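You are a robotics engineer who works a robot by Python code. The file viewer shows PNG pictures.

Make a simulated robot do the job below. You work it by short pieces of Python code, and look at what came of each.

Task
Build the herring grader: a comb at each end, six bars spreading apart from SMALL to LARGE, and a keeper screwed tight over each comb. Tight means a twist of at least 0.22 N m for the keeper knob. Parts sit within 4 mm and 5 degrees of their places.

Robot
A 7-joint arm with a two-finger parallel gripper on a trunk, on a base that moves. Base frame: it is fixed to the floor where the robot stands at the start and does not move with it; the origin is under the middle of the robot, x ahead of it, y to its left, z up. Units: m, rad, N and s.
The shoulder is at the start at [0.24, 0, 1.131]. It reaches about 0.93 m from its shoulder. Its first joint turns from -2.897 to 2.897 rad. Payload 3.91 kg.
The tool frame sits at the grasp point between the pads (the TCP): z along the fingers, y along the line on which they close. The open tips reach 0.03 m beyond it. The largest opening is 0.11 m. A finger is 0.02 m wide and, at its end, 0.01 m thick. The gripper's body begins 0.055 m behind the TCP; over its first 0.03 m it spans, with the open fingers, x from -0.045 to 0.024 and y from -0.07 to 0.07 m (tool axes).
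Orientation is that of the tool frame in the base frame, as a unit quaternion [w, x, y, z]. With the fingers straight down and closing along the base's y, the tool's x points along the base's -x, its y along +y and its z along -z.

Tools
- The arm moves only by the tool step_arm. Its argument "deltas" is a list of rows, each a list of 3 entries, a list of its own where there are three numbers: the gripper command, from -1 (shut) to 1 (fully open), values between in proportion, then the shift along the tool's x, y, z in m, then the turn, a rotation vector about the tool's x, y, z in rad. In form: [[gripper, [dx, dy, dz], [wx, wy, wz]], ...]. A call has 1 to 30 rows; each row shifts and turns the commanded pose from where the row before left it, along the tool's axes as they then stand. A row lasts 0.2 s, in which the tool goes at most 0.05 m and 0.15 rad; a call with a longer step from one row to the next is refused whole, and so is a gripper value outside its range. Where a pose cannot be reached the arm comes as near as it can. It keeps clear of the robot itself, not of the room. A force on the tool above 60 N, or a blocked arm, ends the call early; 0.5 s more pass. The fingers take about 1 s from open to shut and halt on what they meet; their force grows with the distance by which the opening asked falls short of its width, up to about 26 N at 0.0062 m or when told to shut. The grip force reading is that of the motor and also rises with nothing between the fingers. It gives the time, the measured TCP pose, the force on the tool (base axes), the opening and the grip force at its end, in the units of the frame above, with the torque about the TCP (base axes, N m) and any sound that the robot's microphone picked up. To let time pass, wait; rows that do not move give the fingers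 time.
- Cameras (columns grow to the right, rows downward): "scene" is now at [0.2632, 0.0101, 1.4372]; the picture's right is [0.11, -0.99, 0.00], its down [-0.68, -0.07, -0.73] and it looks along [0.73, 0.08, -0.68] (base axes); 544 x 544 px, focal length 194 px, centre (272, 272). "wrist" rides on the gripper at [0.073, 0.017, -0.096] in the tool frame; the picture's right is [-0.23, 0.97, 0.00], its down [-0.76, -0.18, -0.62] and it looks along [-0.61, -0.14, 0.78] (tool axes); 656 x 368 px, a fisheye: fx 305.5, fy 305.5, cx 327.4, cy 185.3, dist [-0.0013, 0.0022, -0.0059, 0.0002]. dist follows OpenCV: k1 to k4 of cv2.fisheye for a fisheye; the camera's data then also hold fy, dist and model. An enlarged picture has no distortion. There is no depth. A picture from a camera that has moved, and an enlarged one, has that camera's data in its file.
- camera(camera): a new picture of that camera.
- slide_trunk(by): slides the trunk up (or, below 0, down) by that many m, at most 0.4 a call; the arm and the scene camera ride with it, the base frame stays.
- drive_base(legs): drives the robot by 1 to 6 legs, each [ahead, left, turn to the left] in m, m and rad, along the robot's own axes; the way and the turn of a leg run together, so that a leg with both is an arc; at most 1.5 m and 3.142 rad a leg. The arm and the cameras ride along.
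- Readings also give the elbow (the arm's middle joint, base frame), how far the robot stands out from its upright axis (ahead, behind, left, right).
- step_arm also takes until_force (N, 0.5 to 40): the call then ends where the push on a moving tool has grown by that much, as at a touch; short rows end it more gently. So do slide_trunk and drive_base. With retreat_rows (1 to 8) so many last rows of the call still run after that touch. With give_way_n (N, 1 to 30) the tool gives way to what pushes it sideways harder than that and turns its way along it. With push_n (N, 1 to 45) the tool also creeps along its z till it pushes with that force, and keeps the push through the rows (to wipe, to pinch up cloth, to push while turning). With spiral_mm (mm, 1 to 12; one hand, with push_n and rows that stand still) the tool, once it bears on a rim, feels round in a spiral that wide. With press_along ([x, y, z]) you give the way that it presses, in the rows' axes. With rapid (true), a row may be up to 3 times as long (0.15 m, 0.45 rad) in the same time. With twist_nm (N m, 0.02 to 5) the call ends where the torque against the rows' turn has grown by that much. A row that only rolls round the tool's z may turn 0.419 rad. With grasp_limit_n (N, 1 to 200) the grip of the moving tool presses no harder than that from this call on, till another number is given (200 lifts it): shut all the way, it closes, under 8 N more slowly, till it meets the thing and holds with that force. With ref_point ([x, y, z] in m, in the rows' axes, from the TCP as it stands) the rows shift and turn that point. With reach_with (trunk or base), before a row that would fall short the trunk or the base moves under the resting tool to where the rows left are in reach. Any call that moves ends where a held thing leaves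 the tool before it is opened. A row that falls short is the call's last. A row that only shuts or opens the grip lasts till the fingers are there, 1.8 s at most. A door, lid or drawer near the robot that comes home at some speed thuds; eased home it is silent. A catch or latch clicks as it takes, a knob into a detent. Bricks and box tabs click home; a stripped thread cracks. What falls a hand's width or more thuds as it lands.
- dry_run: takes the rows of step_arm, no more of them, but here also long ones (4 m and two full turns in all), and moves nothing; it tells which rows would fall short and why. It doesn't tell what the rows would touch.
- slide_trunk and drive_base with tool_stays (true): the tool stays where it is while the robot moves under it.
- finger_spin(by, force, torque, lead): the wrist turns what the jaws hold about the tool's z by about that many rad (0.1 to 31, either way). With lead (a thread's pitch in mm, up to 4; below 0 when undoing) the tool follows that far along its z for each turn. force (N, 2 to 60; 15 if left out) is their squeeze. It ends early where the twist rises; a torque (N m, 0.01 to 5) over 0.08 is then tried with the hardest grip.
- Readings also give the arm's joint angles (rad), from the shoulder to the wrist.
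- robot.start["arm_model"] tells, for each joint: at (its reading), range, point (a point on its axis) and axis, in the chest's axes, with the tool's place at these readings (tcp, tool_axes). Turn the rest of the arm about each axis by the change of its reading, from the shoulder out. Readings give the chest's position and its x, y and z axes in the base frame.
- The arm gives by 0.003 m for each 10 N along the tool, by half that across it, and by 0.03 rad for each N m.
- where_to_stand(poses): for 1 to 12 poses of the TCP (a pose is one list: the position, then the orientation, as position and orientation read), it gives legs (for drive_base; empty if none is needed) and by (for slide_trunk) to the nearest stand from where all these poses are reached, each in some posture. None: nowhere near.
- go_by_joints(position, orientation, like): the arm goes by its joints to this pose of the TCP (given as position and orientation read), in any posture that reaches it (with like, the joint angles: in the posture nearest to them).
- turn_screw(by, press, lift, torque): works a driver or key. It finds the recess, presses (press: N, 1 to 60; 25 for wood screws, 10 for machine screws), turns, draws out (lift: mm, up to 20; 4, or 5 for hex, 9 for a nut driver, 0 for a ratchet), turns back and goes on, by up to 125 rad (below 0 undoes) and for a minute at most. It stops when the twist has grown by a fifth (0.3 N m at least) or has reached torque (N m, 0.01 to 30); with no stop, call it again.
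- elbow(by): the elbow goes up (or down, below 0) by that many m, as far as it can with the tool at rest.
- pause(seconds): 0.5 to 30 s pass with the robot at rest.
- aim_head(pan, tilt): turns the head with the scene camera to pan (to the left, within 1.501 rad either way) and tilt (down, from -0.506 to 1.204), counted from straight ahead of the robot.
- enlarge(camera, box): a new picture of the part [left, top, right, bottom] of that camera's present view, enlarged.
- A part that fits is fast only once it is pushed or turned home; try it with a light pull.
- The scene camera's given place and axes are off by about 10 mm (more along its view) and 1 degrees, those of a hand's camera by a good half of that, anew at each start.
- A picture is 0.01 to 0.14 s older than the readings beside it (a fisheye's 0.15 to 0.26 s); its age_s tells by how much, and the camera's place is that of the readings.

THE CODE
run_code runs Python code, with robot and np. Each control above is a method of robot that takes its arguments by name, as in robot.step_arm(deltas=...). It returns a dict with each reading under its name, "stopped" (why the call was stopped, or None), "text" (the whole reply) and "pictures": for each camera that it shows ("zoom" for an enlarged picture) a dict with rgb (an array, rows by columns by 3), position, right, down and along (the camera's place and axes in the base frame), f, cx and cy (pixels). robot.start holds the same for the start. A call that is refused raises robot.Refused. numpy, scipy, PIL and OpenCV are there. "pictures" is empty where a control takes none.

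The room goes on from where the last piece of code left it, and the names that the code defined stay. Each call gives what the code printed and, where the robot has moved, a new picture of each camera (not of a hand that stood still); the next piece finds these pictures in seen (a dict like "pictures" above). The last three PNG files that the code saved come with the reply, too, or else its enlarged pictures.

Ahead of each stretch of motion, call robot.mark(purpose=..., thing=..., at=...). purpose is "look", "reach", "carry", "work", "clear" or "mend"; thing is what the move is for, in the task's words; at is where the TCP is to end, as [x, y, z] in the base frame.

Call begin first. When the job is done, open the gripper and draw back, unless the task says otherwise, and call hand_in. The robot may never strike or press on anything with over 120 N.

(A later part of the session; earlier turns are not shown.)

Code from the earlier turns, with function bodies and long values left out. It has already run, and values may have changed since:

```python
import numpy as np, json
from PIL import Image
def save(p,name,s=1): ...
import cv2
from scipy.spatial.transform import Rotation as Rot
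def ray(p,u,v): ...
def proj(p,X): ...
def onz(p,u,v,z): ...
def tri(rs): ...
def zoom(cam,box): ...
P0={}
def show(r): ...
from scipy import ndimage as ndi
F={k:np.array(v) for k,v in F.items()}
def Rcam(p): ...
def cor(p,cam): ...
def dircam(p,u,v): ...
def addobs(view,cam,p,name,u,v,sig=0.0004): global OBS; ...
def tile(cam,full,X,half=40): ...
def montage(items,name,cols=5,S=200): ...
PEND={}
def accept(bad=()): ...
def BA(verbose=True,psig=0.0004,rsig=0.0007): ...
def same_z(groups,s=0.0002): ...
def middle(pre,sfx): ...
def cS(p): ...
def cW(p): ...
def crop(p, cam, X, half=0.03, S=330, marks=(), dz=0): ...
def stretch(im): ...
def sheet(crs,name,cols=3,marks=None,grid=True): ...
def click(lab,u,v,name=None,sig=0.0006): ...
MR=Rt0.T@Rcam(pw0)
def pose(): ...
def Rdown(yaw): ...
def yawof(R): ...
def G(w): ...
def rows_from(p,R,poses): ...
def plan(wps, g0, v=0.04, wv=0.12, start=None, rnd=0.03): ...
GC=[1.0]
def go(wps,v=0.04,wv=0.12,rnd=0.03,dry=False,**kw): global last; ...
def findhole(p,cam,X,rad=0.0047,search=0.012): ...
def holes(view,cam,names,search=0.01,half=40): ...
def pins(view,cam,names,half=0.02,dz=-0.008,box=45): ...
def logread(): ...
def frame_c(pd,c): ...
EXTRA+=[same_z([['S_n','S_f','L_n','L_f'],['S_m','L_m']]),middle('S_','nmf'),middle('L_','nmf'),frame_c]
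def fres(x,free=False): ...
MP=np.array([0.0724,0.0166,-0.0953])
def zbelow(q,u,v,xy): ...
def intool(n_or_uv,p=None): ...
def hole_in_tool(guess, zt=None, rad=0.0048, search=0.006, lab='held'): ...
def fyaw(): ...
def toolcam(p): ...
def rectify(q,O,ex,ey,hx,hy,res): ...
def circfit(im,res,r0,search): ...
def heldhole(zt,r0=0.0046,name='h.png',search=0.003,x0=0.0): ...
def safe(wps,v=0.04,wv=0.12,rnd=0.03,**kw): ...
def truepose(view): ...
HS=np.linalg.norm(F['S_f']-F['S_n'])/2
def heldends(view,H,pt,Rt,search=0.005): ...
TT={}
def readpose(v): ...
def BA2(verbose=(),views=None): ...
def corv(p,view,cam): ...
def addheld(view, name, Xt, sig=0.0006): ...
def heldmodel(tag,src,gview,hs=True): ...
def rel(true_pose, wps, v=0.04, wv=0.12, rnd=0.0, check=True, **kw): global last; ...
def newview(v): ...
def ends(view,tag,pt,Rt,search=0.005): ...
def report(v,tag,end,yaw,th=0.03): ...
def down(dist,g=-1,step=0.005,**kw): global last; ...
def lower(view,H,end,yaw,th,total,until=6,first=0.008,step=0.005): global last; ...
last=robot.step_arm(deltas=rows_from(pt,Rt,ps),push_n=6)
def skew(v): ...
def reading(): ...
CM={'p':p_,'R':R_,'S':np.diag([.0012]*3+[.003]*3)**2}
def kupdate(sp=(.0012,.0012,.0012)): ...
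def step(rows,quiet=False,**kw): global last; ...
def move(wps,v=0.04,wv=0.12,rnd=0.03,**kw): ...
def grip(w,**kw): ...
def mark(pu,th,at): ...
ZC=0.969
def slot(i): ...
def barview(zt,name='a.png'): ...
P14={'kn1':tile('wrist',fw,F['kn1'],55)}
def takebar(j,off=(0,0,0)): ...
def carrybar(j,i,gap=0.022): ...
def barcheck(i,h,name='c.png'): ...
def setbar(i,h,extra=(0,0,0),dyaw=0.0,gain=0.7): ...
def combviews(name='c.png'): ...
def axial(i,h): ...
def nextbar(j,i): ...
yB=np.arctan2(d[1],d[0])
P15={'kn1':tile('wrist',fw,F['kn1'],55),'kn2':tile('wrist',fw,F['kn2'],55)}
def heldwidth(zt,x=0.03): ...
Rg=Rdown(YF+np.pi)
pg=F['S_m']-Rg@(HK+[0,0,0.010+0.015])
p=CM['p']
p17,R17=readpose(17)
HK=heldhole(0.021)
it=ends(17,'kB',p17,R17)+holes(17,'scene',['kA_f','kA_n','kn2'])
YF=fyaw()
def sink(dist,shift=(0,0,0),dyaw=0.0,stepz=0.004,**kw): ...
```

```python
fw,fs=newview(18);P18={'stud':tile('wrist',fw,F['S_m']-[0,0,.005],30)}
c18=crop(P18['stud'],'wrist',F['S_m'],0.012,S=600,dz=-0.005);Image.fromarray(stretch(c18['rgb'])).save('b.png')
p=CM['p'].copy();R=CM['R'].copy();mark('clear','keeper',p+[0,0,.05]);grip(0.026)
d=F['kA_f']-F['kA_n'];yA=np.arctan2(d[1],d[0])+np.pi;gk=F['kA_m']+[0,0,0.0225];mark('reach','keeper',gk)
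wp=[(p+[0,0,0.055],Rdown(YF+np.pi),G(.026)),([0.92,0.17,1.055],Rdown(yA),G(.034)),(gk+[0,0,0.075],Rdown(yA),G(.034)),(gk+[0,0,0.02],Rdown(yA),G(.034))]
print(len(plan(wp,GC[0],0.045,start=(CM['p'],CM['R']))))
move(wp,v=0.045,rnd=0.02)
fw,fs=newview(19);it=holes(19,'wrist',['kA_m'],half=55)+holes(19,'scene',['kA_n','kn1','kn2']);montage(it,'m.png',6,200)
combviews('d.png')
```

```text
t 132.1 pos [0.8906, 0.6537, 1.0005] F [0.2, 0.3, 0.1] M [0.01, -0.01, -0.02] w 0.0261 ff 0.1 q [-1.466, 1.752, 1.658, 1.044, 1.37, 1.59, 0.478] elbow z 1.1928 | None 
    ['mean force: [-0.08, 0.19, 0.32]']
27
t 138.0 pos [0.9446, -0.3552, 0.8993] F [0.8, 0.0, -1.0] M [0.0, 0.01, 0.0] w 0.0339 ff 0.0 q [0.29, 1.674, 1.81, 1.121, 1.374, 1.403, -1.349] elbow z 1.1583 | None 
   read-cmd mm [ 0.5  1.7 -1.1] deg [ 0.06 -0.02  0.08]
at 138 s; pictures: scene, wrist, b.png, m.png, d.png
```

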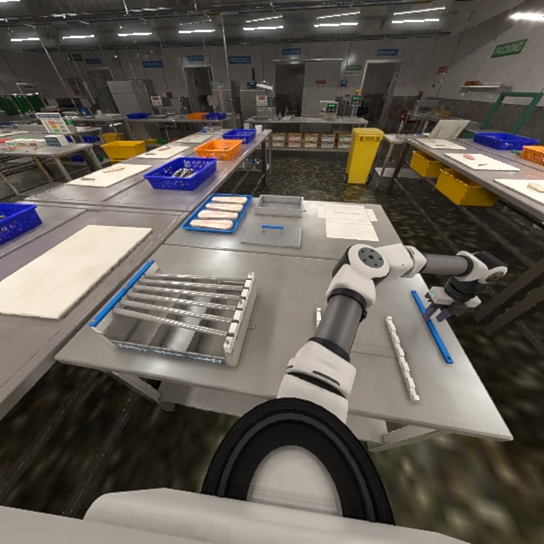

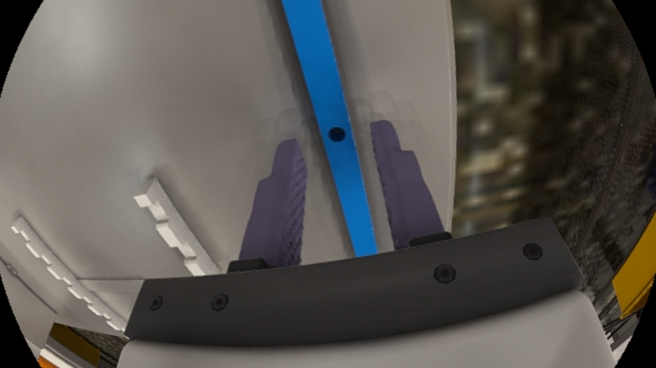

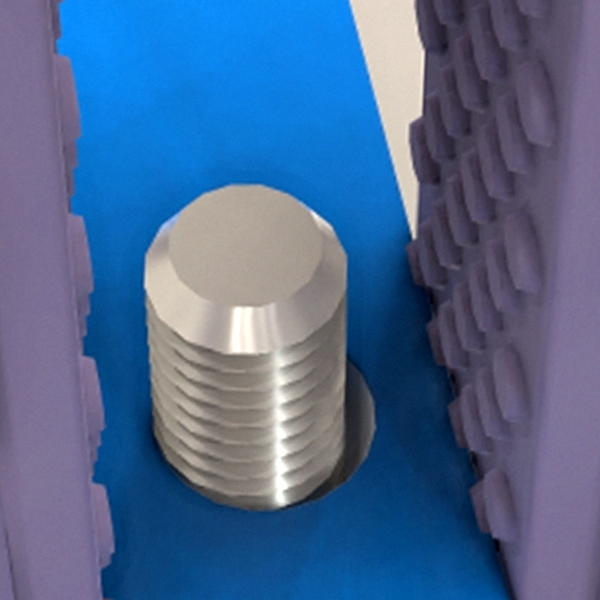

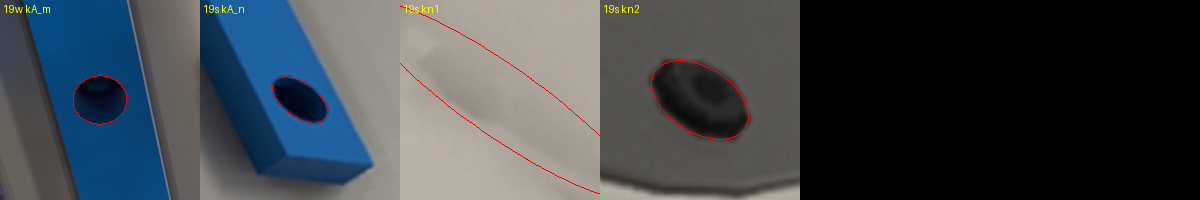

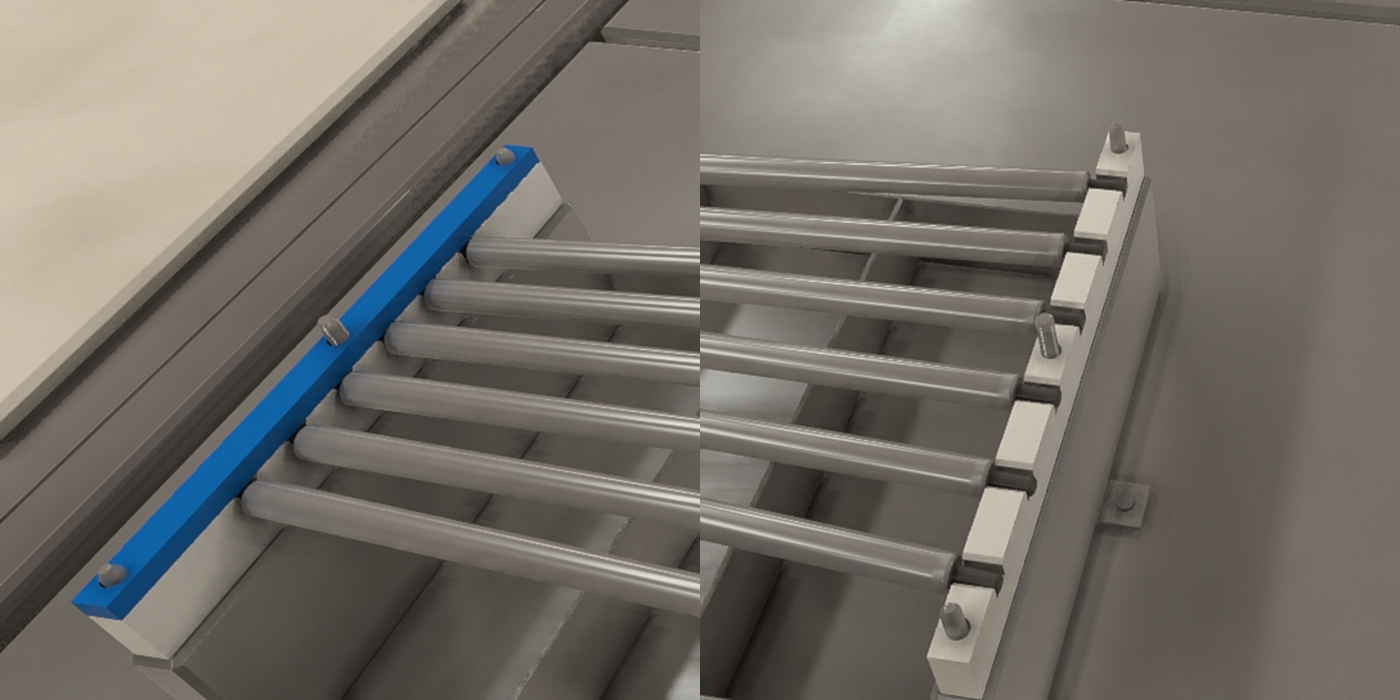

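```python
accept(['19s kn1','19s kn2']);BA2(['kA_m'])
bias=TT[19][2][3:].copy()
move([(F['kA_m']+[0,0,0.0222]-bias*0.7,Rdown(yA),G(.030))],v=0.008)
zt=reading()[0][2]-F['kA_m'][2];print('top in tool',zt);heldhole(zt,name='h0.png')
if zt>0.0245: step([[G(.026),[0,0,zt-0.023],[0,0,0]],[-1,[0,0,0],[0,0,0]],[-1,[0,0,0],[0,0,0]]])
else: grip(None)
HK=heldhole(0.022)
```

```text
cal [-0.0006 -0.0078  0.0079 -0.0036 -0.0016 -0.0044] [-0.0049 -0.003   0.0085 -0.0053  0.0019 -0.0098] cam in tool [ 0.0771  0.014  -0.0977]
rms mm 0.16 worst [(5, 's', 'Tc1b', 0.8), (0, 's', 'tab', 0.6), (0, 's', 'd1', 0.59), (5, 's', 'Tc1a', 0.52)]
kA_m [ 0.9448 -0.3566  0.8577] [0.7 0.7 1.1]
view 13 rot deg [ 0.01 -0.06  0.  ] mm [-0.4  0.3 -0.8]
view 14 rot deg [0.1  0.02 0.1 ] mm [ 1.  -0.2  3.2]
view 15 rot deg [-0.02  0.03 -0.01] mm [ 0.   0.7 -0.4]
view 16 rot deg [ 0.05 -0.01  0.17] mm [ 0.6  0.9 -0. ]
view 17 rot deg [ 0.   -0.04  0.16] mm [-0.5  0.5  0. ]
view 19 rot deg [-0.01  0.01 -0.  ] mm [-1.  -1.   0.3]
t 139.2 pos [0.9454, -0.3561, 0.8797] F [-0.2, -0.1, 0.1] M [0.01, 0.01, -0.01] w 0.03 ff 0.0 q [0.295, 1.648, 1.826, 1.112, 1.389, 1.379, -1.349] elbow z 1.1474 | None 
   read-cmd mm [0.2 0.1 0.2] deg [ 0.05 -0.02  0.07]
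top in tool 0.022186489873174398
hole in tool [-0.0012  0.0013  0.0222] dia 0.009182784232985646
t 140.0 pos [0.9454, -0.3561, 0.8798] F [-0.3, 0.8, -0.7] M [-0.02, -0.02, 0.02] w 0.0149 ff 26.3 q [0.295, 1.648, 1.826, 1.112, 1.389, 1.379, -1.349] elbow z 1.1474 | None 
    ['mean force: [-0.08, -0.13, 0.05]']
hole in tool [-0.0014  0.0001  0.022 ] dia 0.009139701625009947
at 140 s; pictures: scene, wrist, h0.png, h.png
```

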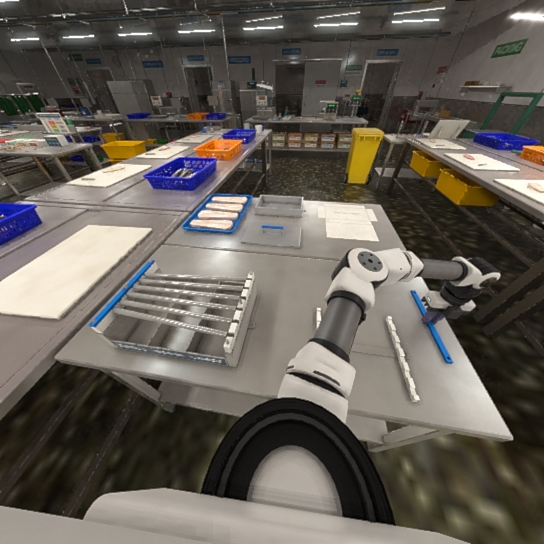

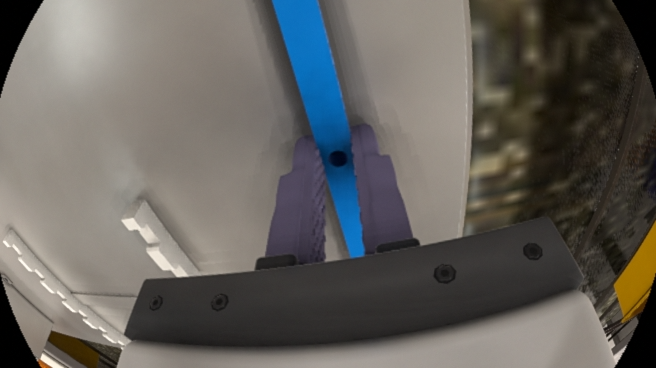

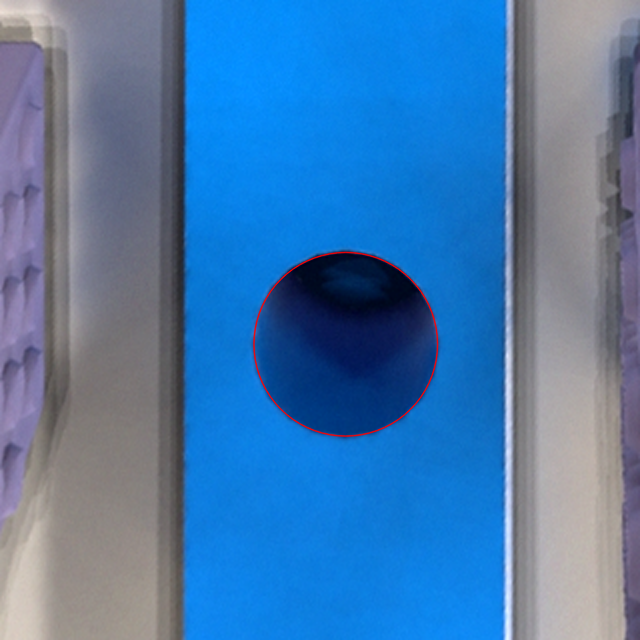

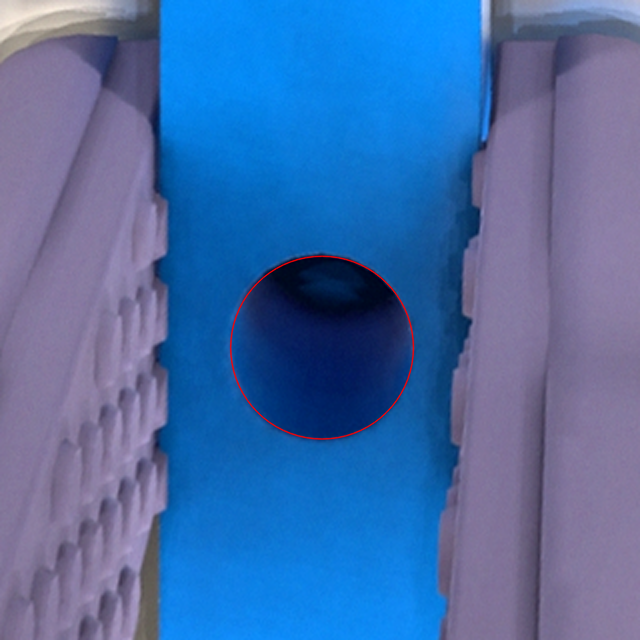

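```python
Rg=Rdown(YF+np.pi);pg=F['L_m']-Rg@(HK+[0,0,0.010+0.015]);p=CM['p']
mark('carry','keeper',pg-[0,0,.037])
move([(p+[0,0,0.08],Rdown(yA),-1),([0.905,-0.02,1.06],Rdown(yA),-1),(pg+[0,-0.005,0.025],Rg,-1),(pg,Rg,-1)],v=0.04,rnd=0.025)
fw,fs=newview(20);p20,R20=readpose(20);print(p20-pg)
HK=heldhole(0.022);addheld(20,'TkAm',HK);F['TkAa']=HK+[-HS,0,0];F['TkAb']=HK+[HS,0,0]
it=ends(20,'kA',p20,R20)+holes(20,'scene',['kn1','kn2']);montage(it,'m.png',5,200)
sheet(pins(20,'scene',['S_n','L_n'])+pins(20,'wrist',['d1','d2','tab'],dz=0)+pins(20,'wrist',['S_n']),'p.png',3)
```

```text
t 144.4 pos [0.8724, 0.272, 1.0384] F [-0.4, 0.7, -0.3] M [0.0, 0.0, 0.0] w 0.0149 ff 26.0 q [-1.478, 1.723, 1.332, 2.131, 1.314, 1.686, -0.634] elbow z 1.1951 | None 
   read-cmd mm [-1.1 -0.3  0.6] deg [-0.13 -0.04 -0.08]
[-0.0011 -0.0003  0.0006]
hole in tool [-0.0014 -0.      0.022 ] dia 0.009431186589341117
at 144 s; pictures: scene, wrist, h.png, m.png, p.png
```

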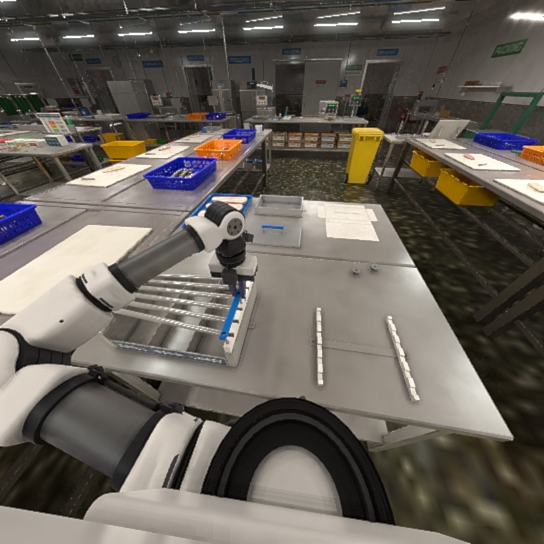

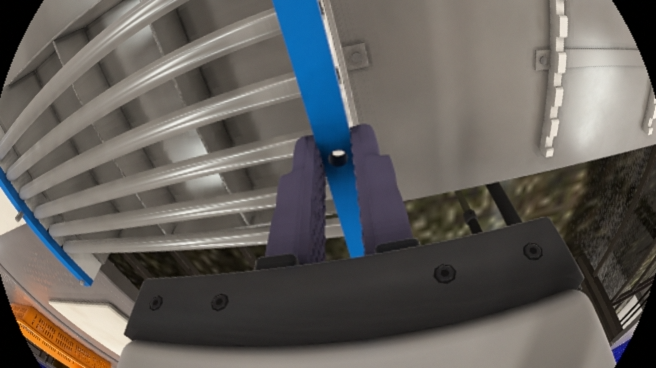

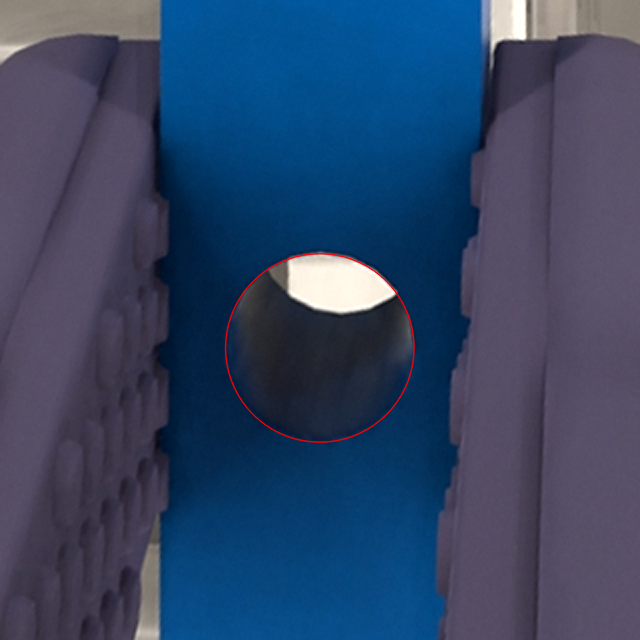

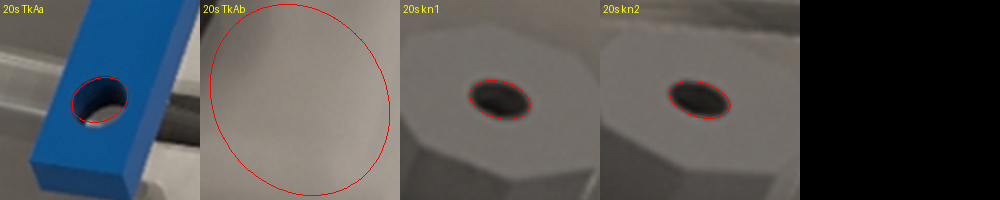

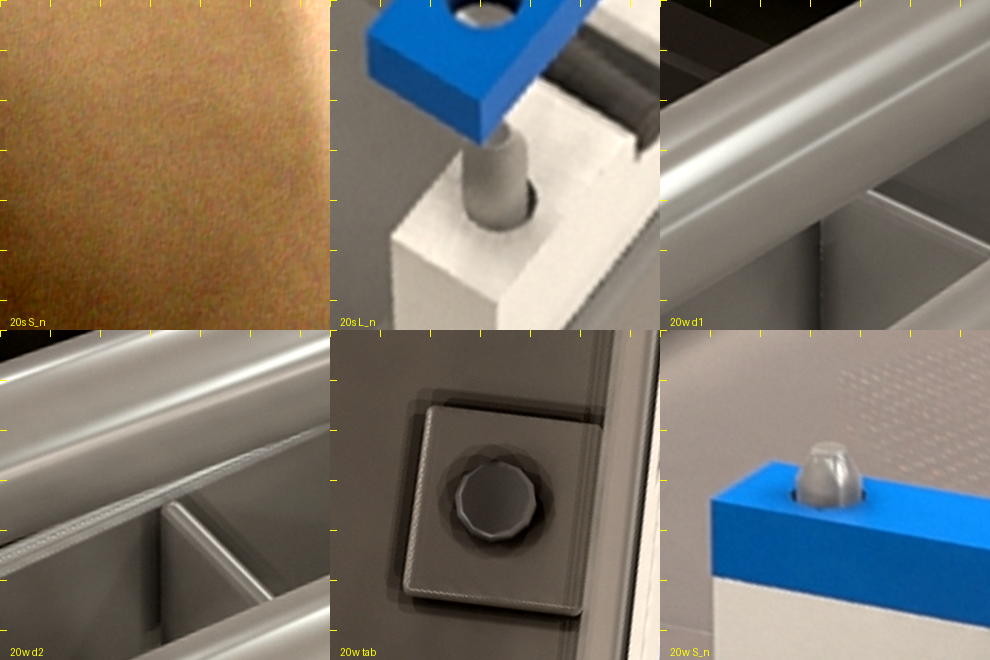

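```python
a=list(PEND['20s TkAa']);a[5]+=2.0*7*it[0][2][3]/200;PEND['20s TkAa']=tuple(a)
accept(['20s TkAb'])
for lab,uv in {'20w tab':(166,170),'20w S_n':(168,117)}.items(): click(lab,*uv)
click('20w d2',168,175,sig=0.001)
EXTRA.append(heldmodel('kA','none',-1))
EXTRA.append(lambda pd,c:[(pd['TkAm'][2]-(MP+MR@c[3:])[2]-0.1198)/0.0006] if 'TkAm' in pd else [])
BA2(['L_m','TkA']);YF=fyaw();F['TkAb']=2*F['TkAm']-F['TkAa'];report(20,'kA','L',YF+np.pi,0.010);print('true-cmd',(TT[20][0]-CM['p'])*1000,np.degrees(Rot.from_matrix(CM['R']@Rg.T).as_rotvec()))
```

```text
cal [-0.0007 -0.0077  0.0076 -0.0036 -0.0016 -0.0044] [-0.0049 -0.0032  0.0083 -0.0052  0.002  -0.0097] cam in tool [ 0.0771  0.014  -0.0977]
rms mm 0.16 worst [(5, 's', 'Tc1b', 0.82), (0, 's', 'd1', 0.6), (0, 's', 'tab', 0.59), (5, 's', 'Tc1a', 0.53)]
L_m [0.8724 0.2722 0.9906] [0.4 0.4 1.1]
TkAa [-0.1296 -0.0001  0.0221] [0.5 0.3 1.2]
TkAm [-0.0015 -0.      0.0222] [0.5 0.2 1.1]
view 14 rot deg [0.1  0.03 0.09] mm [ 1.  -0.1  3.2]
view 15 rot deg [-0.01  0.04 -0.02] mm [ 0.1  0.8 -0.4]
view 16 rot deg [ 0.05 -0.    0.16] mm [ 0.6  0.9 -0.1]
view 17 rot deg [ 0.   -0.04  0.17] mm [-0.5  0.4 -0. ]
view 19 rot deg [-0.01  0.01 -0.  ] mm [-0.9 -0.9  0.2]
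view 20 rot deg [ 0.04 -0.01 -0.01] mm [-0.1 -0.3  1.2]
true [0.8726 0.2717 1.0395] rot err deg [-0.0934 -0.0462 -0.1298]
a n hole bottom - pin top mm [-1.3186 -0.0217 22.7846]
m m hole bottom - pin top mm [-1.2868 -0.4405 16.6741]
b f hole bottom - pin top mm [-1.2994 -0.7513 22.8506]
true-cmd [-0.8886 -0.4636  1.6164] [-0.0033 -0.0064  0.0059]
at 144 s; pictures: none, as the robot has not moved
```

```python
r=sink(0.042,shift=(0.0008,-0.0002,0),until_force=4);print(reading()[0],'seat z',ZC+0.0322)
```

```text
t 147.4 pos [0.8735, 0.2737, 1.0008] F [0.1, -0.8, 0.1] M [-0.03, -0.08, 0.0] w 0.0149 ff 26.2 q [-1.478, 1.682, 1.414, 2.157, 1.393, 1.637, -0.642] elbow z 1.1751 | stopped in row 11: the force on the tool changed by as much as was asked; the commanded pose now lies on the row's line, as far along as the tool got 
[0.874  0.2725 1.0003] seat z 1.0011999999999999
at 147 s; pictures: scene, wrist
```

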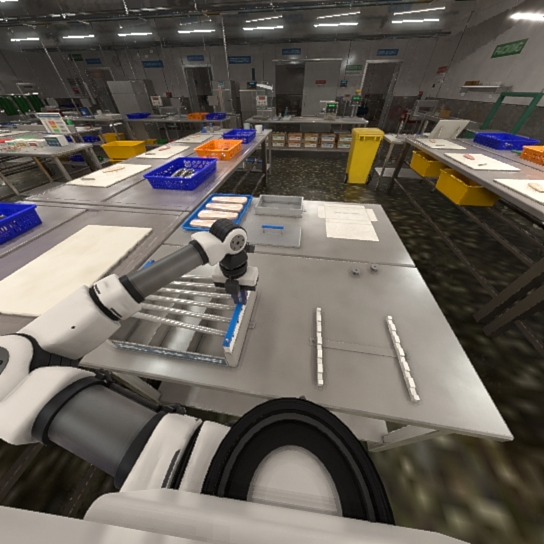

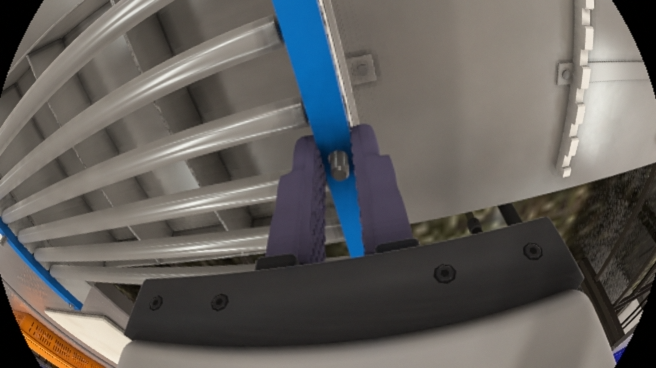

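```python
ims=[];KY={}
for n in('kn1','kn2'):
    q=corv(P15[n],15,'wrist');im=rectify(q,F[n],[1,0,0],[0,-1,0],0.03,0.03,0.0001);ims.append(stretch(im))
    g=ndi.gaussian_filter(im.astype(float).sum(2),1.5);best=[]
    for a in np.arange(0,45,0.5):
        for r in np.arange(140,190,1):
            s=0
            for k in range(8):
                t=np.radians(a+45*k);nrm=np.array([np.cos(t),-np.sin(t)]);tg=np.array([-nrm[1],nrm[0]]);ss=np.linspace(-.35*r,.35*r,15)
                v=[ndi.map_coordinates(g,(299.5+(r+d)*nrm[::-1,None]+ss*tg[::-1,None]),order=1) for d in(-2.5,2.5)];s+=np.sqrt(np.abs(v[1]-v[0])).mean()
            best.append((s,a,r))
    s,a,r=max(best);KY[n]=np.radians(a);print(n,'flat normal deg',a,'across flats',2*r*1e-4)
Image.fromarray(np.hstack(ims)).save('a.png')
q=corv(P15['kn1'],15,'wrist');a=onz(q,388,215,F['kn1'][2]);print('head bottom',a,zbelow(q,420,147,a[:2]))
fs=robot.camera(camera='scene')['pictures']['scene']
sheet([('a',crop(tile('scene',fs,F['kn1'],40),'scene',F['kn1'],0.03,S=450,dz=-.01)),('b',crop(P14['kn1'],'wrist',F['kn1'],0.03,S=450,dz=-.01)),('c',crop(P0['S_keep'],'scene',F['kn1'],0.03,S=450,dz=-.01))],'b.png',3)
p=CM['p'];g=F['kn1']+[0,0,0.017]
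for yw in(KY['kn1']+np.pi*3/4,KY['kn1']+np.pi/2):
    rows=plan([(p+[0,0,.055],CM['R'],0),(g+[0,0,.07],Rdown(yw),0),(g,Rdown(yw),0)],GC[0],start=(CM['p'],CM['R']));print(np.degrees(yw),robot.dry_run(deltas=rows)['text'])
```

```text
kn1 flat normal deg 16.5 across flats 0.0334
kn2 flat normal deg 44.5 across flats 0.033
head bottom [ 1.1525 -0.1652  0.8708] (np.float64(0.8574404127146453), np.float64(0.0004405567771262132))
151.5 every row is in reach
106.5 every row is in reach
at 147 s; pictures: scene, wrist, a.png, b.png
```

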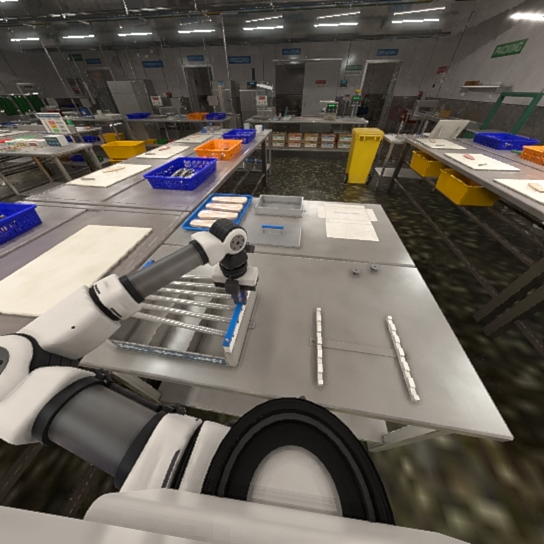

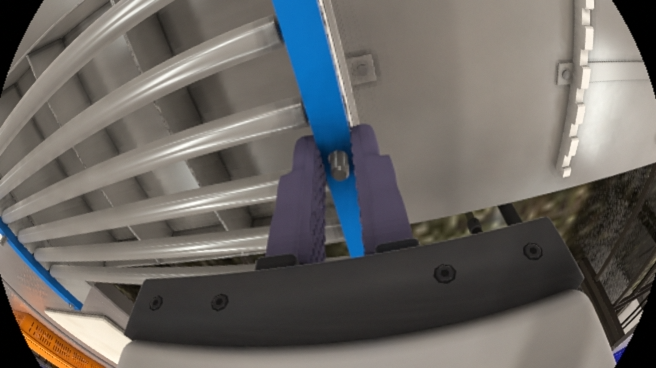

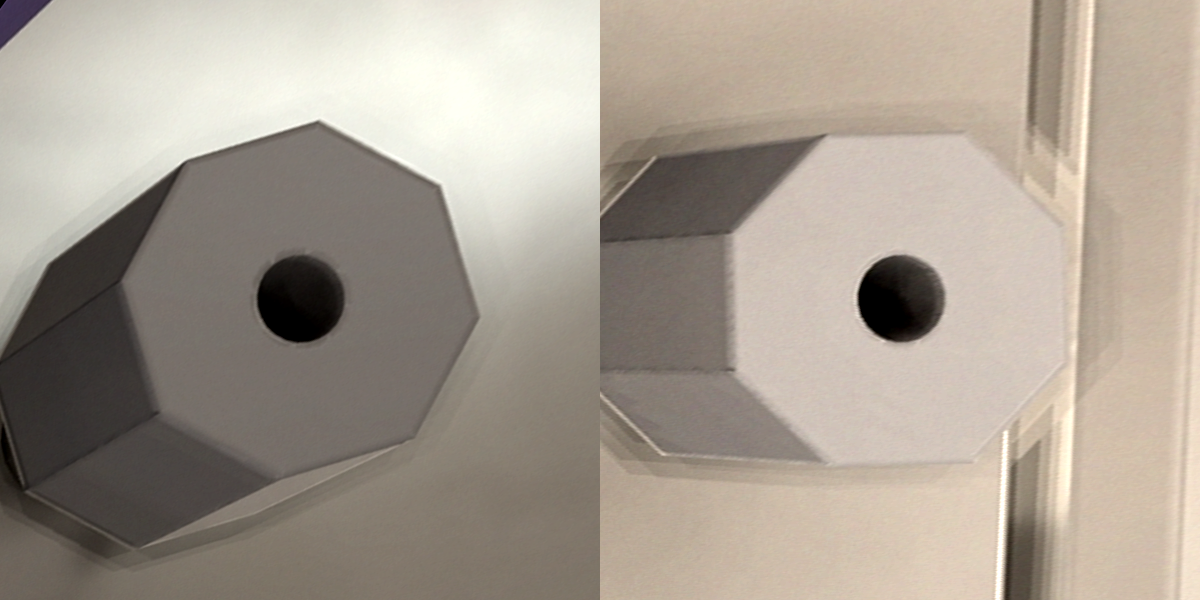

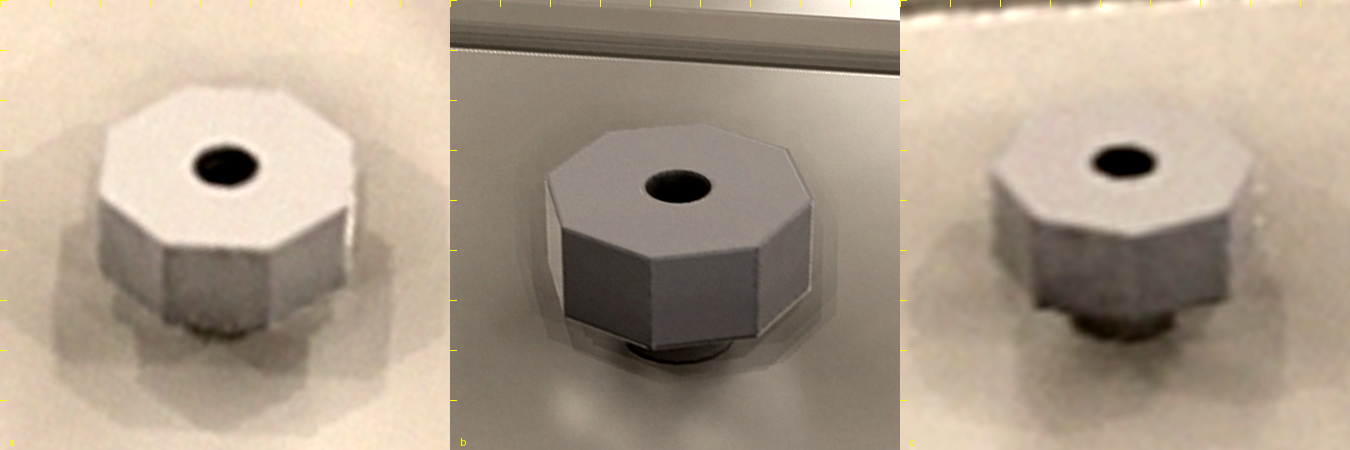

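```python
p=CM['p'].copy();R=CM['R'].copy();mark('clear','keeper',p+[0,0,.05]);grip(0.026)
yk=KY['kn1']+np.pi;g=F['kn1']+[0,0,0.017];mark('reach','keeper knob',g)
move([(p+[0,0,0.055],Rdown(YF+np.pi),G(.026)),([0.98,0.12,1.05],Rdown(yk-0.15),G(.045)),(g+[0,0,0.075],Rdown(yk),G(.054)),(g+[0,0,0.025],Rdown(yk),G(.054))],rnd=0.025)
fw,fs=newview(21);it=holes(21,'wrist',['kn1','kn2'],half=55);montage(it,'m.png',6,200)
combviews('d.png')
```

```text
t 148.1 pos [0.8735, 0.2737, 1.0008] F [0.5, -0.1, -0.2] M [-0.04, -0.05, -0.02] w 0.0259 ff 0.1 q [-1.478, 1.682, 1.414, 2.157, 1.393, 1.637, -0.642] elbow z 1.1765 | None 
    ['mean force: [-0.12, 0.1, 0.24]']
t 152.2 pos [1.1679, -0.1519, 0.9153] F [-0.1, 0.3, -0.3] M [0.0, 0.02, -0.01] w 0.0533 ff 0.1 q [0.141, 1.593, 1.707, 0.511, 1.44, 1.524, -0.934] elbow z 1.1331 | None 
   read-cmd mm [1.2 2.3 2.3] deg [-0.03  0.09 -0.08]
at 152 s; pictures: scene, wrist, m.png, d.png
```

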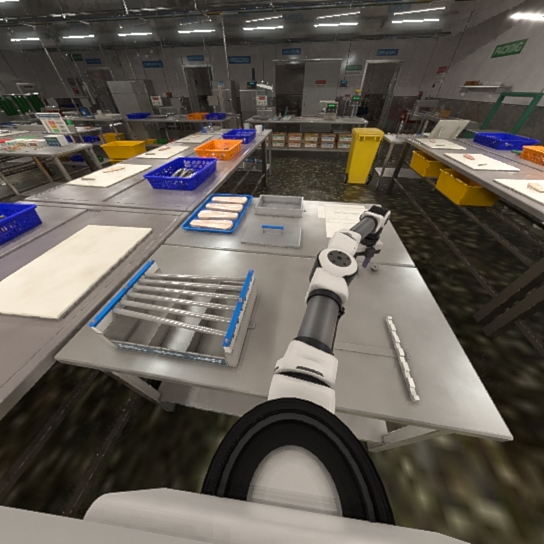

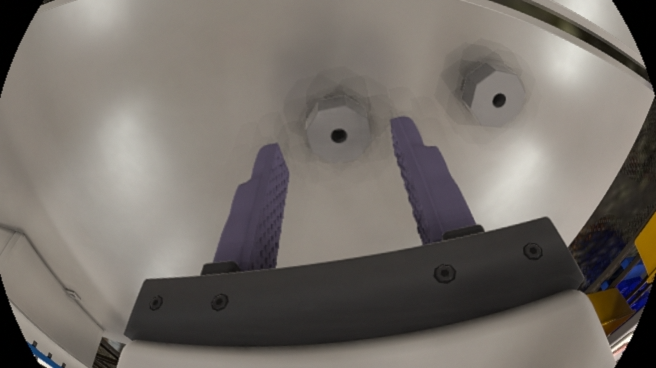

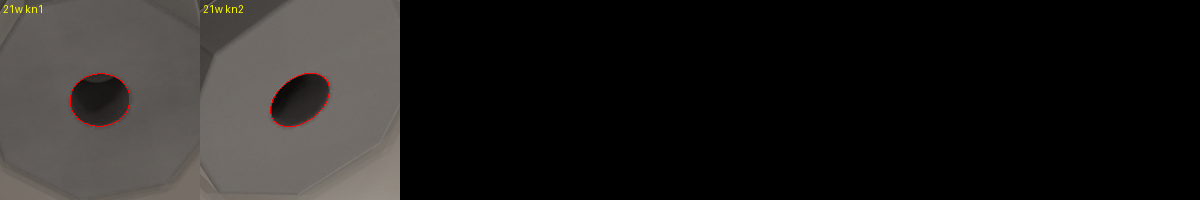

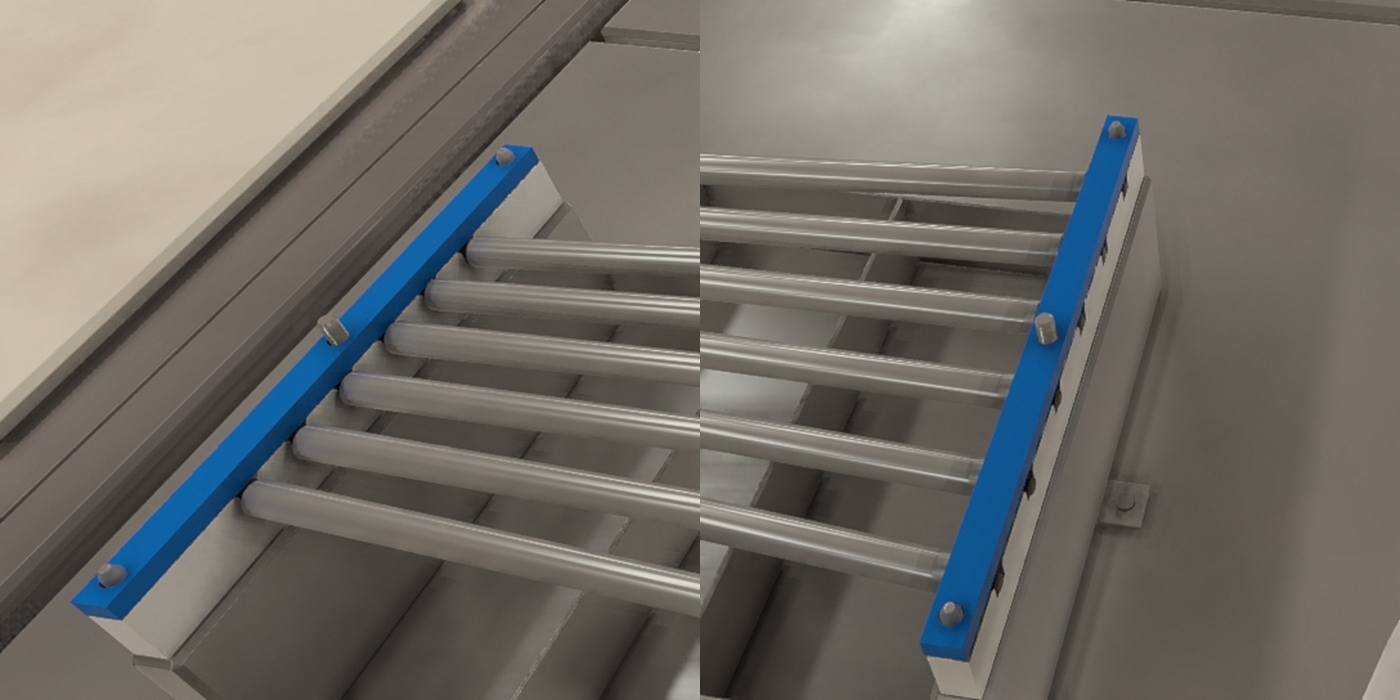

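```python
accept();BA2(['kn'])
pt,Rt,dt=TT[21];print('knob in tool',Rt.T@(F['kn1']-pt),'true-cmd',(pt-CM['p'])*1000)
move([(F['kn1']+[0,0,0.017]-(pt-CM['p'])*0.6,Rdown(yk),G(.046))],v=0.008)
def knobview(zt,name='h.png'):
    fw=robot.camera(camera='wrist')['pictures']['wrist'];u,v=proj(toolcam(fw),[0,0,zt])
    q=toolcam(zoom('wrist',[u-62,v-62,u+62,v+62]));res=0.0001
    im=rectify(q,[0,0,zt],[0,1,0],[-1,0,0],0.024,0.024,res);x=circfit(im,res,0.0043,0.003)
    g=ndi.gaussian_filter(im.astype(float).sum(2),1.2);best=[]
    for a in np.arange(-8,8.1,0.5):
        for r in np.arange(155,178,0.5):
            s=0
            for k in(1,2,3,5,6,7):
                t=np.radians(a+45*k);nrm=np.array([np.cos(t),-np.sin(t)]);tg=np.array([-nrm[1],nrm[0]]);ss=np.linspace(-.35*r,.35*r,15)
                v=[ndi.map_coordinates(g,(np.array([x[1],x[0]])[:,None]-.5+(r+d)*nrm[::-1,None]+ss*tg[::-1,None]),order=1) for d in(-2,2)];s+=np.sqrt(np.abs(v[1]-v[0])).mean()
            best.append((s,a,r))
    s,a,r=max(best)
    im2=cv2.resize(stretch(im),None,fx=1.5,fy=1.5,interpolation=cv2.INTER_CUBIC);cv2.circle(im2,(int(x[0]*24-8),int(x[1]*24-8)),int(x[2]*24),(255,0,0),1,cv2.LINE_AA,4)
    pts=[[x[0]*1.5+r*1.5/np.cos(np.pi/8)*np.cos(np.radians(a+22.5+45*k)),x[1]*1.5-r*1.5/np.cos(np.pi/8)*np.sin(np.radians(a+22.5+45*k))] for k in range(8)]
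    for c in pts: cv2.circle(im2,(int(c[0]),int(c[1])),3,(255,0,0),1)
    Image.fromarray(im2).save(name)
    X=np.array([-(x[1]*res-0.024),x[0]*res-0.024,zt]);print('knob hole in tool',X,'dia %.5f flats %.5f turn %.1f'%(2*x[2]*res,2*r*res,a));return X
zt=reading()[0][2]-F['kn1'][2]+dt[5];print(zt);HN=knobview(zt)
```

```text
cal [-0.0008 -0.0076  0.0074 -0.0035 -0.0016 -0.0044] [-0.0048 -0.0032  0.0082 -0.0052  0.0019 -0.0097] cam in tool [ 0.077   0.014  -0.0977]
rms mm 0.16 worst [(5, 's', 'Tc1b', 0.84), (0, 's', 'd1', 0.6), (0, 's', 'tab', 0.59), (5, 's', 'Tc1a', 0.53)]
kn1 [ 1.167  -0.1538  0.871 ] [0.6 0.6 1.1]
kn2 [ 1.197  -0.2395  0.871 ] [0.7 0.6 1.1]
view 15 rot deg [-0.01  0.03 -0.02] mm [ 0.1  0.8 -0.3]
view 16 rot deg [ 0.05 -0.01  0.16] mm [0.7 1.  0.1]
view 17 rot deg [ 0.   -0.04  0.18] mm [-0.5  0.4 -0. ]
view 19 rot deg [-0.01  0.01 -0.  ] mm [-0.8 -0.8  0.2]
view 20 rot deg [ 0.04 -0.01 -0.02] mm [ 0.  -0.2  1.2]
view 21 rot deg [0.02 0.01 0.04] mm [-0.2 -0.7 -0.9]
knob in tool [-0.0013  0.0011  0.0432] true-cmd [0.6761 1.0783 0.14  ]
t 153.6 pos [1.1662, -0.155, 0.8866] F [-0.7, -0.3, 0.4] M [-0.03, -0.01, 0.03] w 0.0464 ff 0.0 q [0.152, 1.553, 1.717, 0.497, 1.449, 1.487, -0.93] elbow z 1.1183 | None 
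   read-cmd mm [ 0.1 -0.5 -1.8] deg [-0.04  0.14 -0.09]
0.014224685882870985
knob hole in tool [ 0.0016 -0.0003  0.0142] dia 0.00854 flats 0.03320 turn 0.0
at 154 s; pictures: scene, wrist, h.png
```

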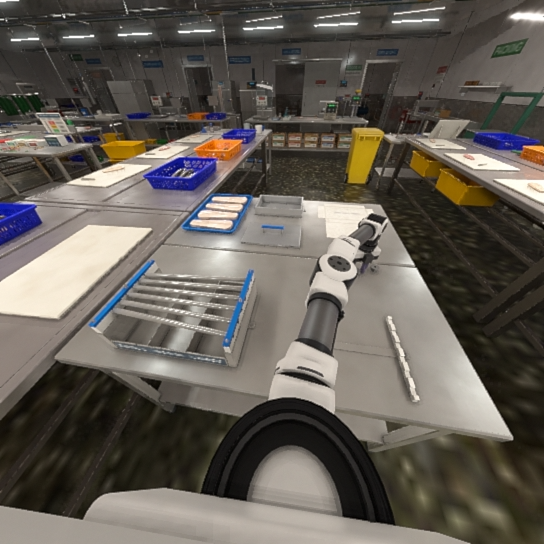

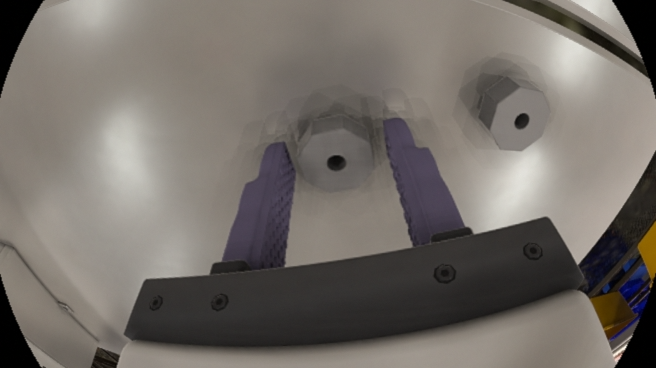

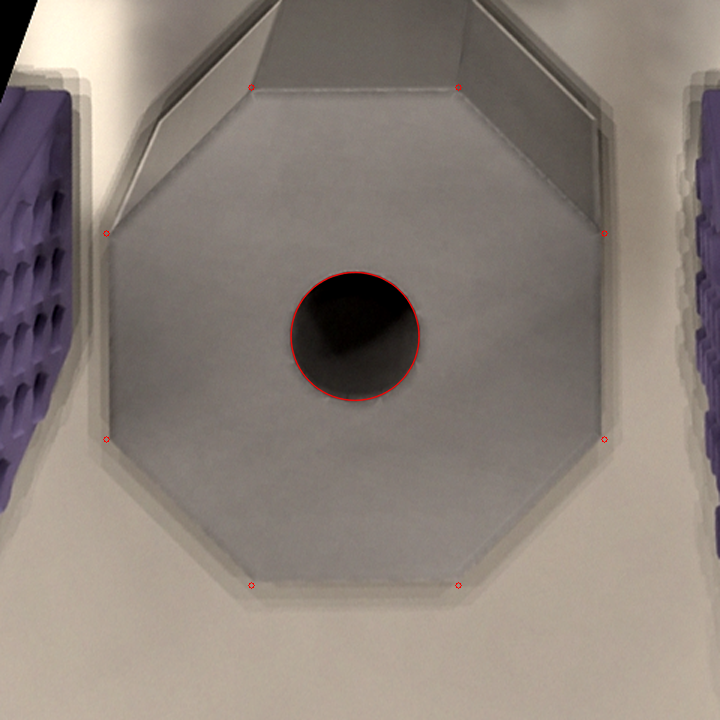

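```python
step([[G(.040),[0.0007,0,0],[0,0,0]],[-1,[0,0,0],[0,0,0]],[-1,[0,0,0],[0,0,0]]])
assert 0.029<last['width']<0.036
HN=knobview(0.0153,'h0.png')
Rg=Rdown(yk);pg=F['S_m']-Rg@(HN+[0,0,0.0233+0.033]);p=CM['p'];mark('carry','keeper knob',pg-[0,0,.035])
move([(p+[-0.005,0.003,0.06],Rg,-1),([1.06,0.05,1.065],Rg,-1),(pg+[0,-0.008,0.018],Rg,-1),(pg,Rg,-1)],v=0.042,rnd=0.02)
fw,fs=newview(22);print(readpose(22)[0]-pg)
HN=knobview(0.0153)
sheet(pins(22,'wrist',['S_m','S_n','L_n'],dz=-0.004)+pins(22,'scene',['S_m','S_n','L_n'],dz=-0.004),'p.png',3)
```

```text
t 154.7 pos [1.1661, -0.1542, 0.8869] F [0.1, 0.9, 0.1] M [0.02, 0.02, 0.04] w 0.0325 ff 26.0 q [0.159, 1.552, 1.717, 0.482, 1.449, 1.487, -0.922] elbow z 1.1196 | None 
   read-cmd mm [-0.9  0.2 -0.4] deg [ 0.    0.21 -0.08]
    ['mean force: [0.0, 0.43, 0.6]']
knob hole in tool [-0.0002  0.      0.0153] dia 0.00871 flats 0.03330 turn 0.5
t 160.0 pos [0.8892, 0.6531, 1.0591] F [1.3, 0.2, 0.1] M [0.01, 0.03, 0.02] w 0.0325 ff 26.3 q [-1.447, 1.756, 1.489, 0.986, 1.461, 1.742, 0.161] elbow z 1.2 | None 
   read-cmd mm [-1.6  0.9 -3.6] deg [-0.09  0.12 -0.21]
[-0.0016  0.0009 -0.0036]
knob hole in tool [-0.0002  0.      0.0153] dia 0.00867 flats 0.03330 turn 0.5
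at 160 s; pictures: scene, wrist, h0.png, h.png, p.png
```

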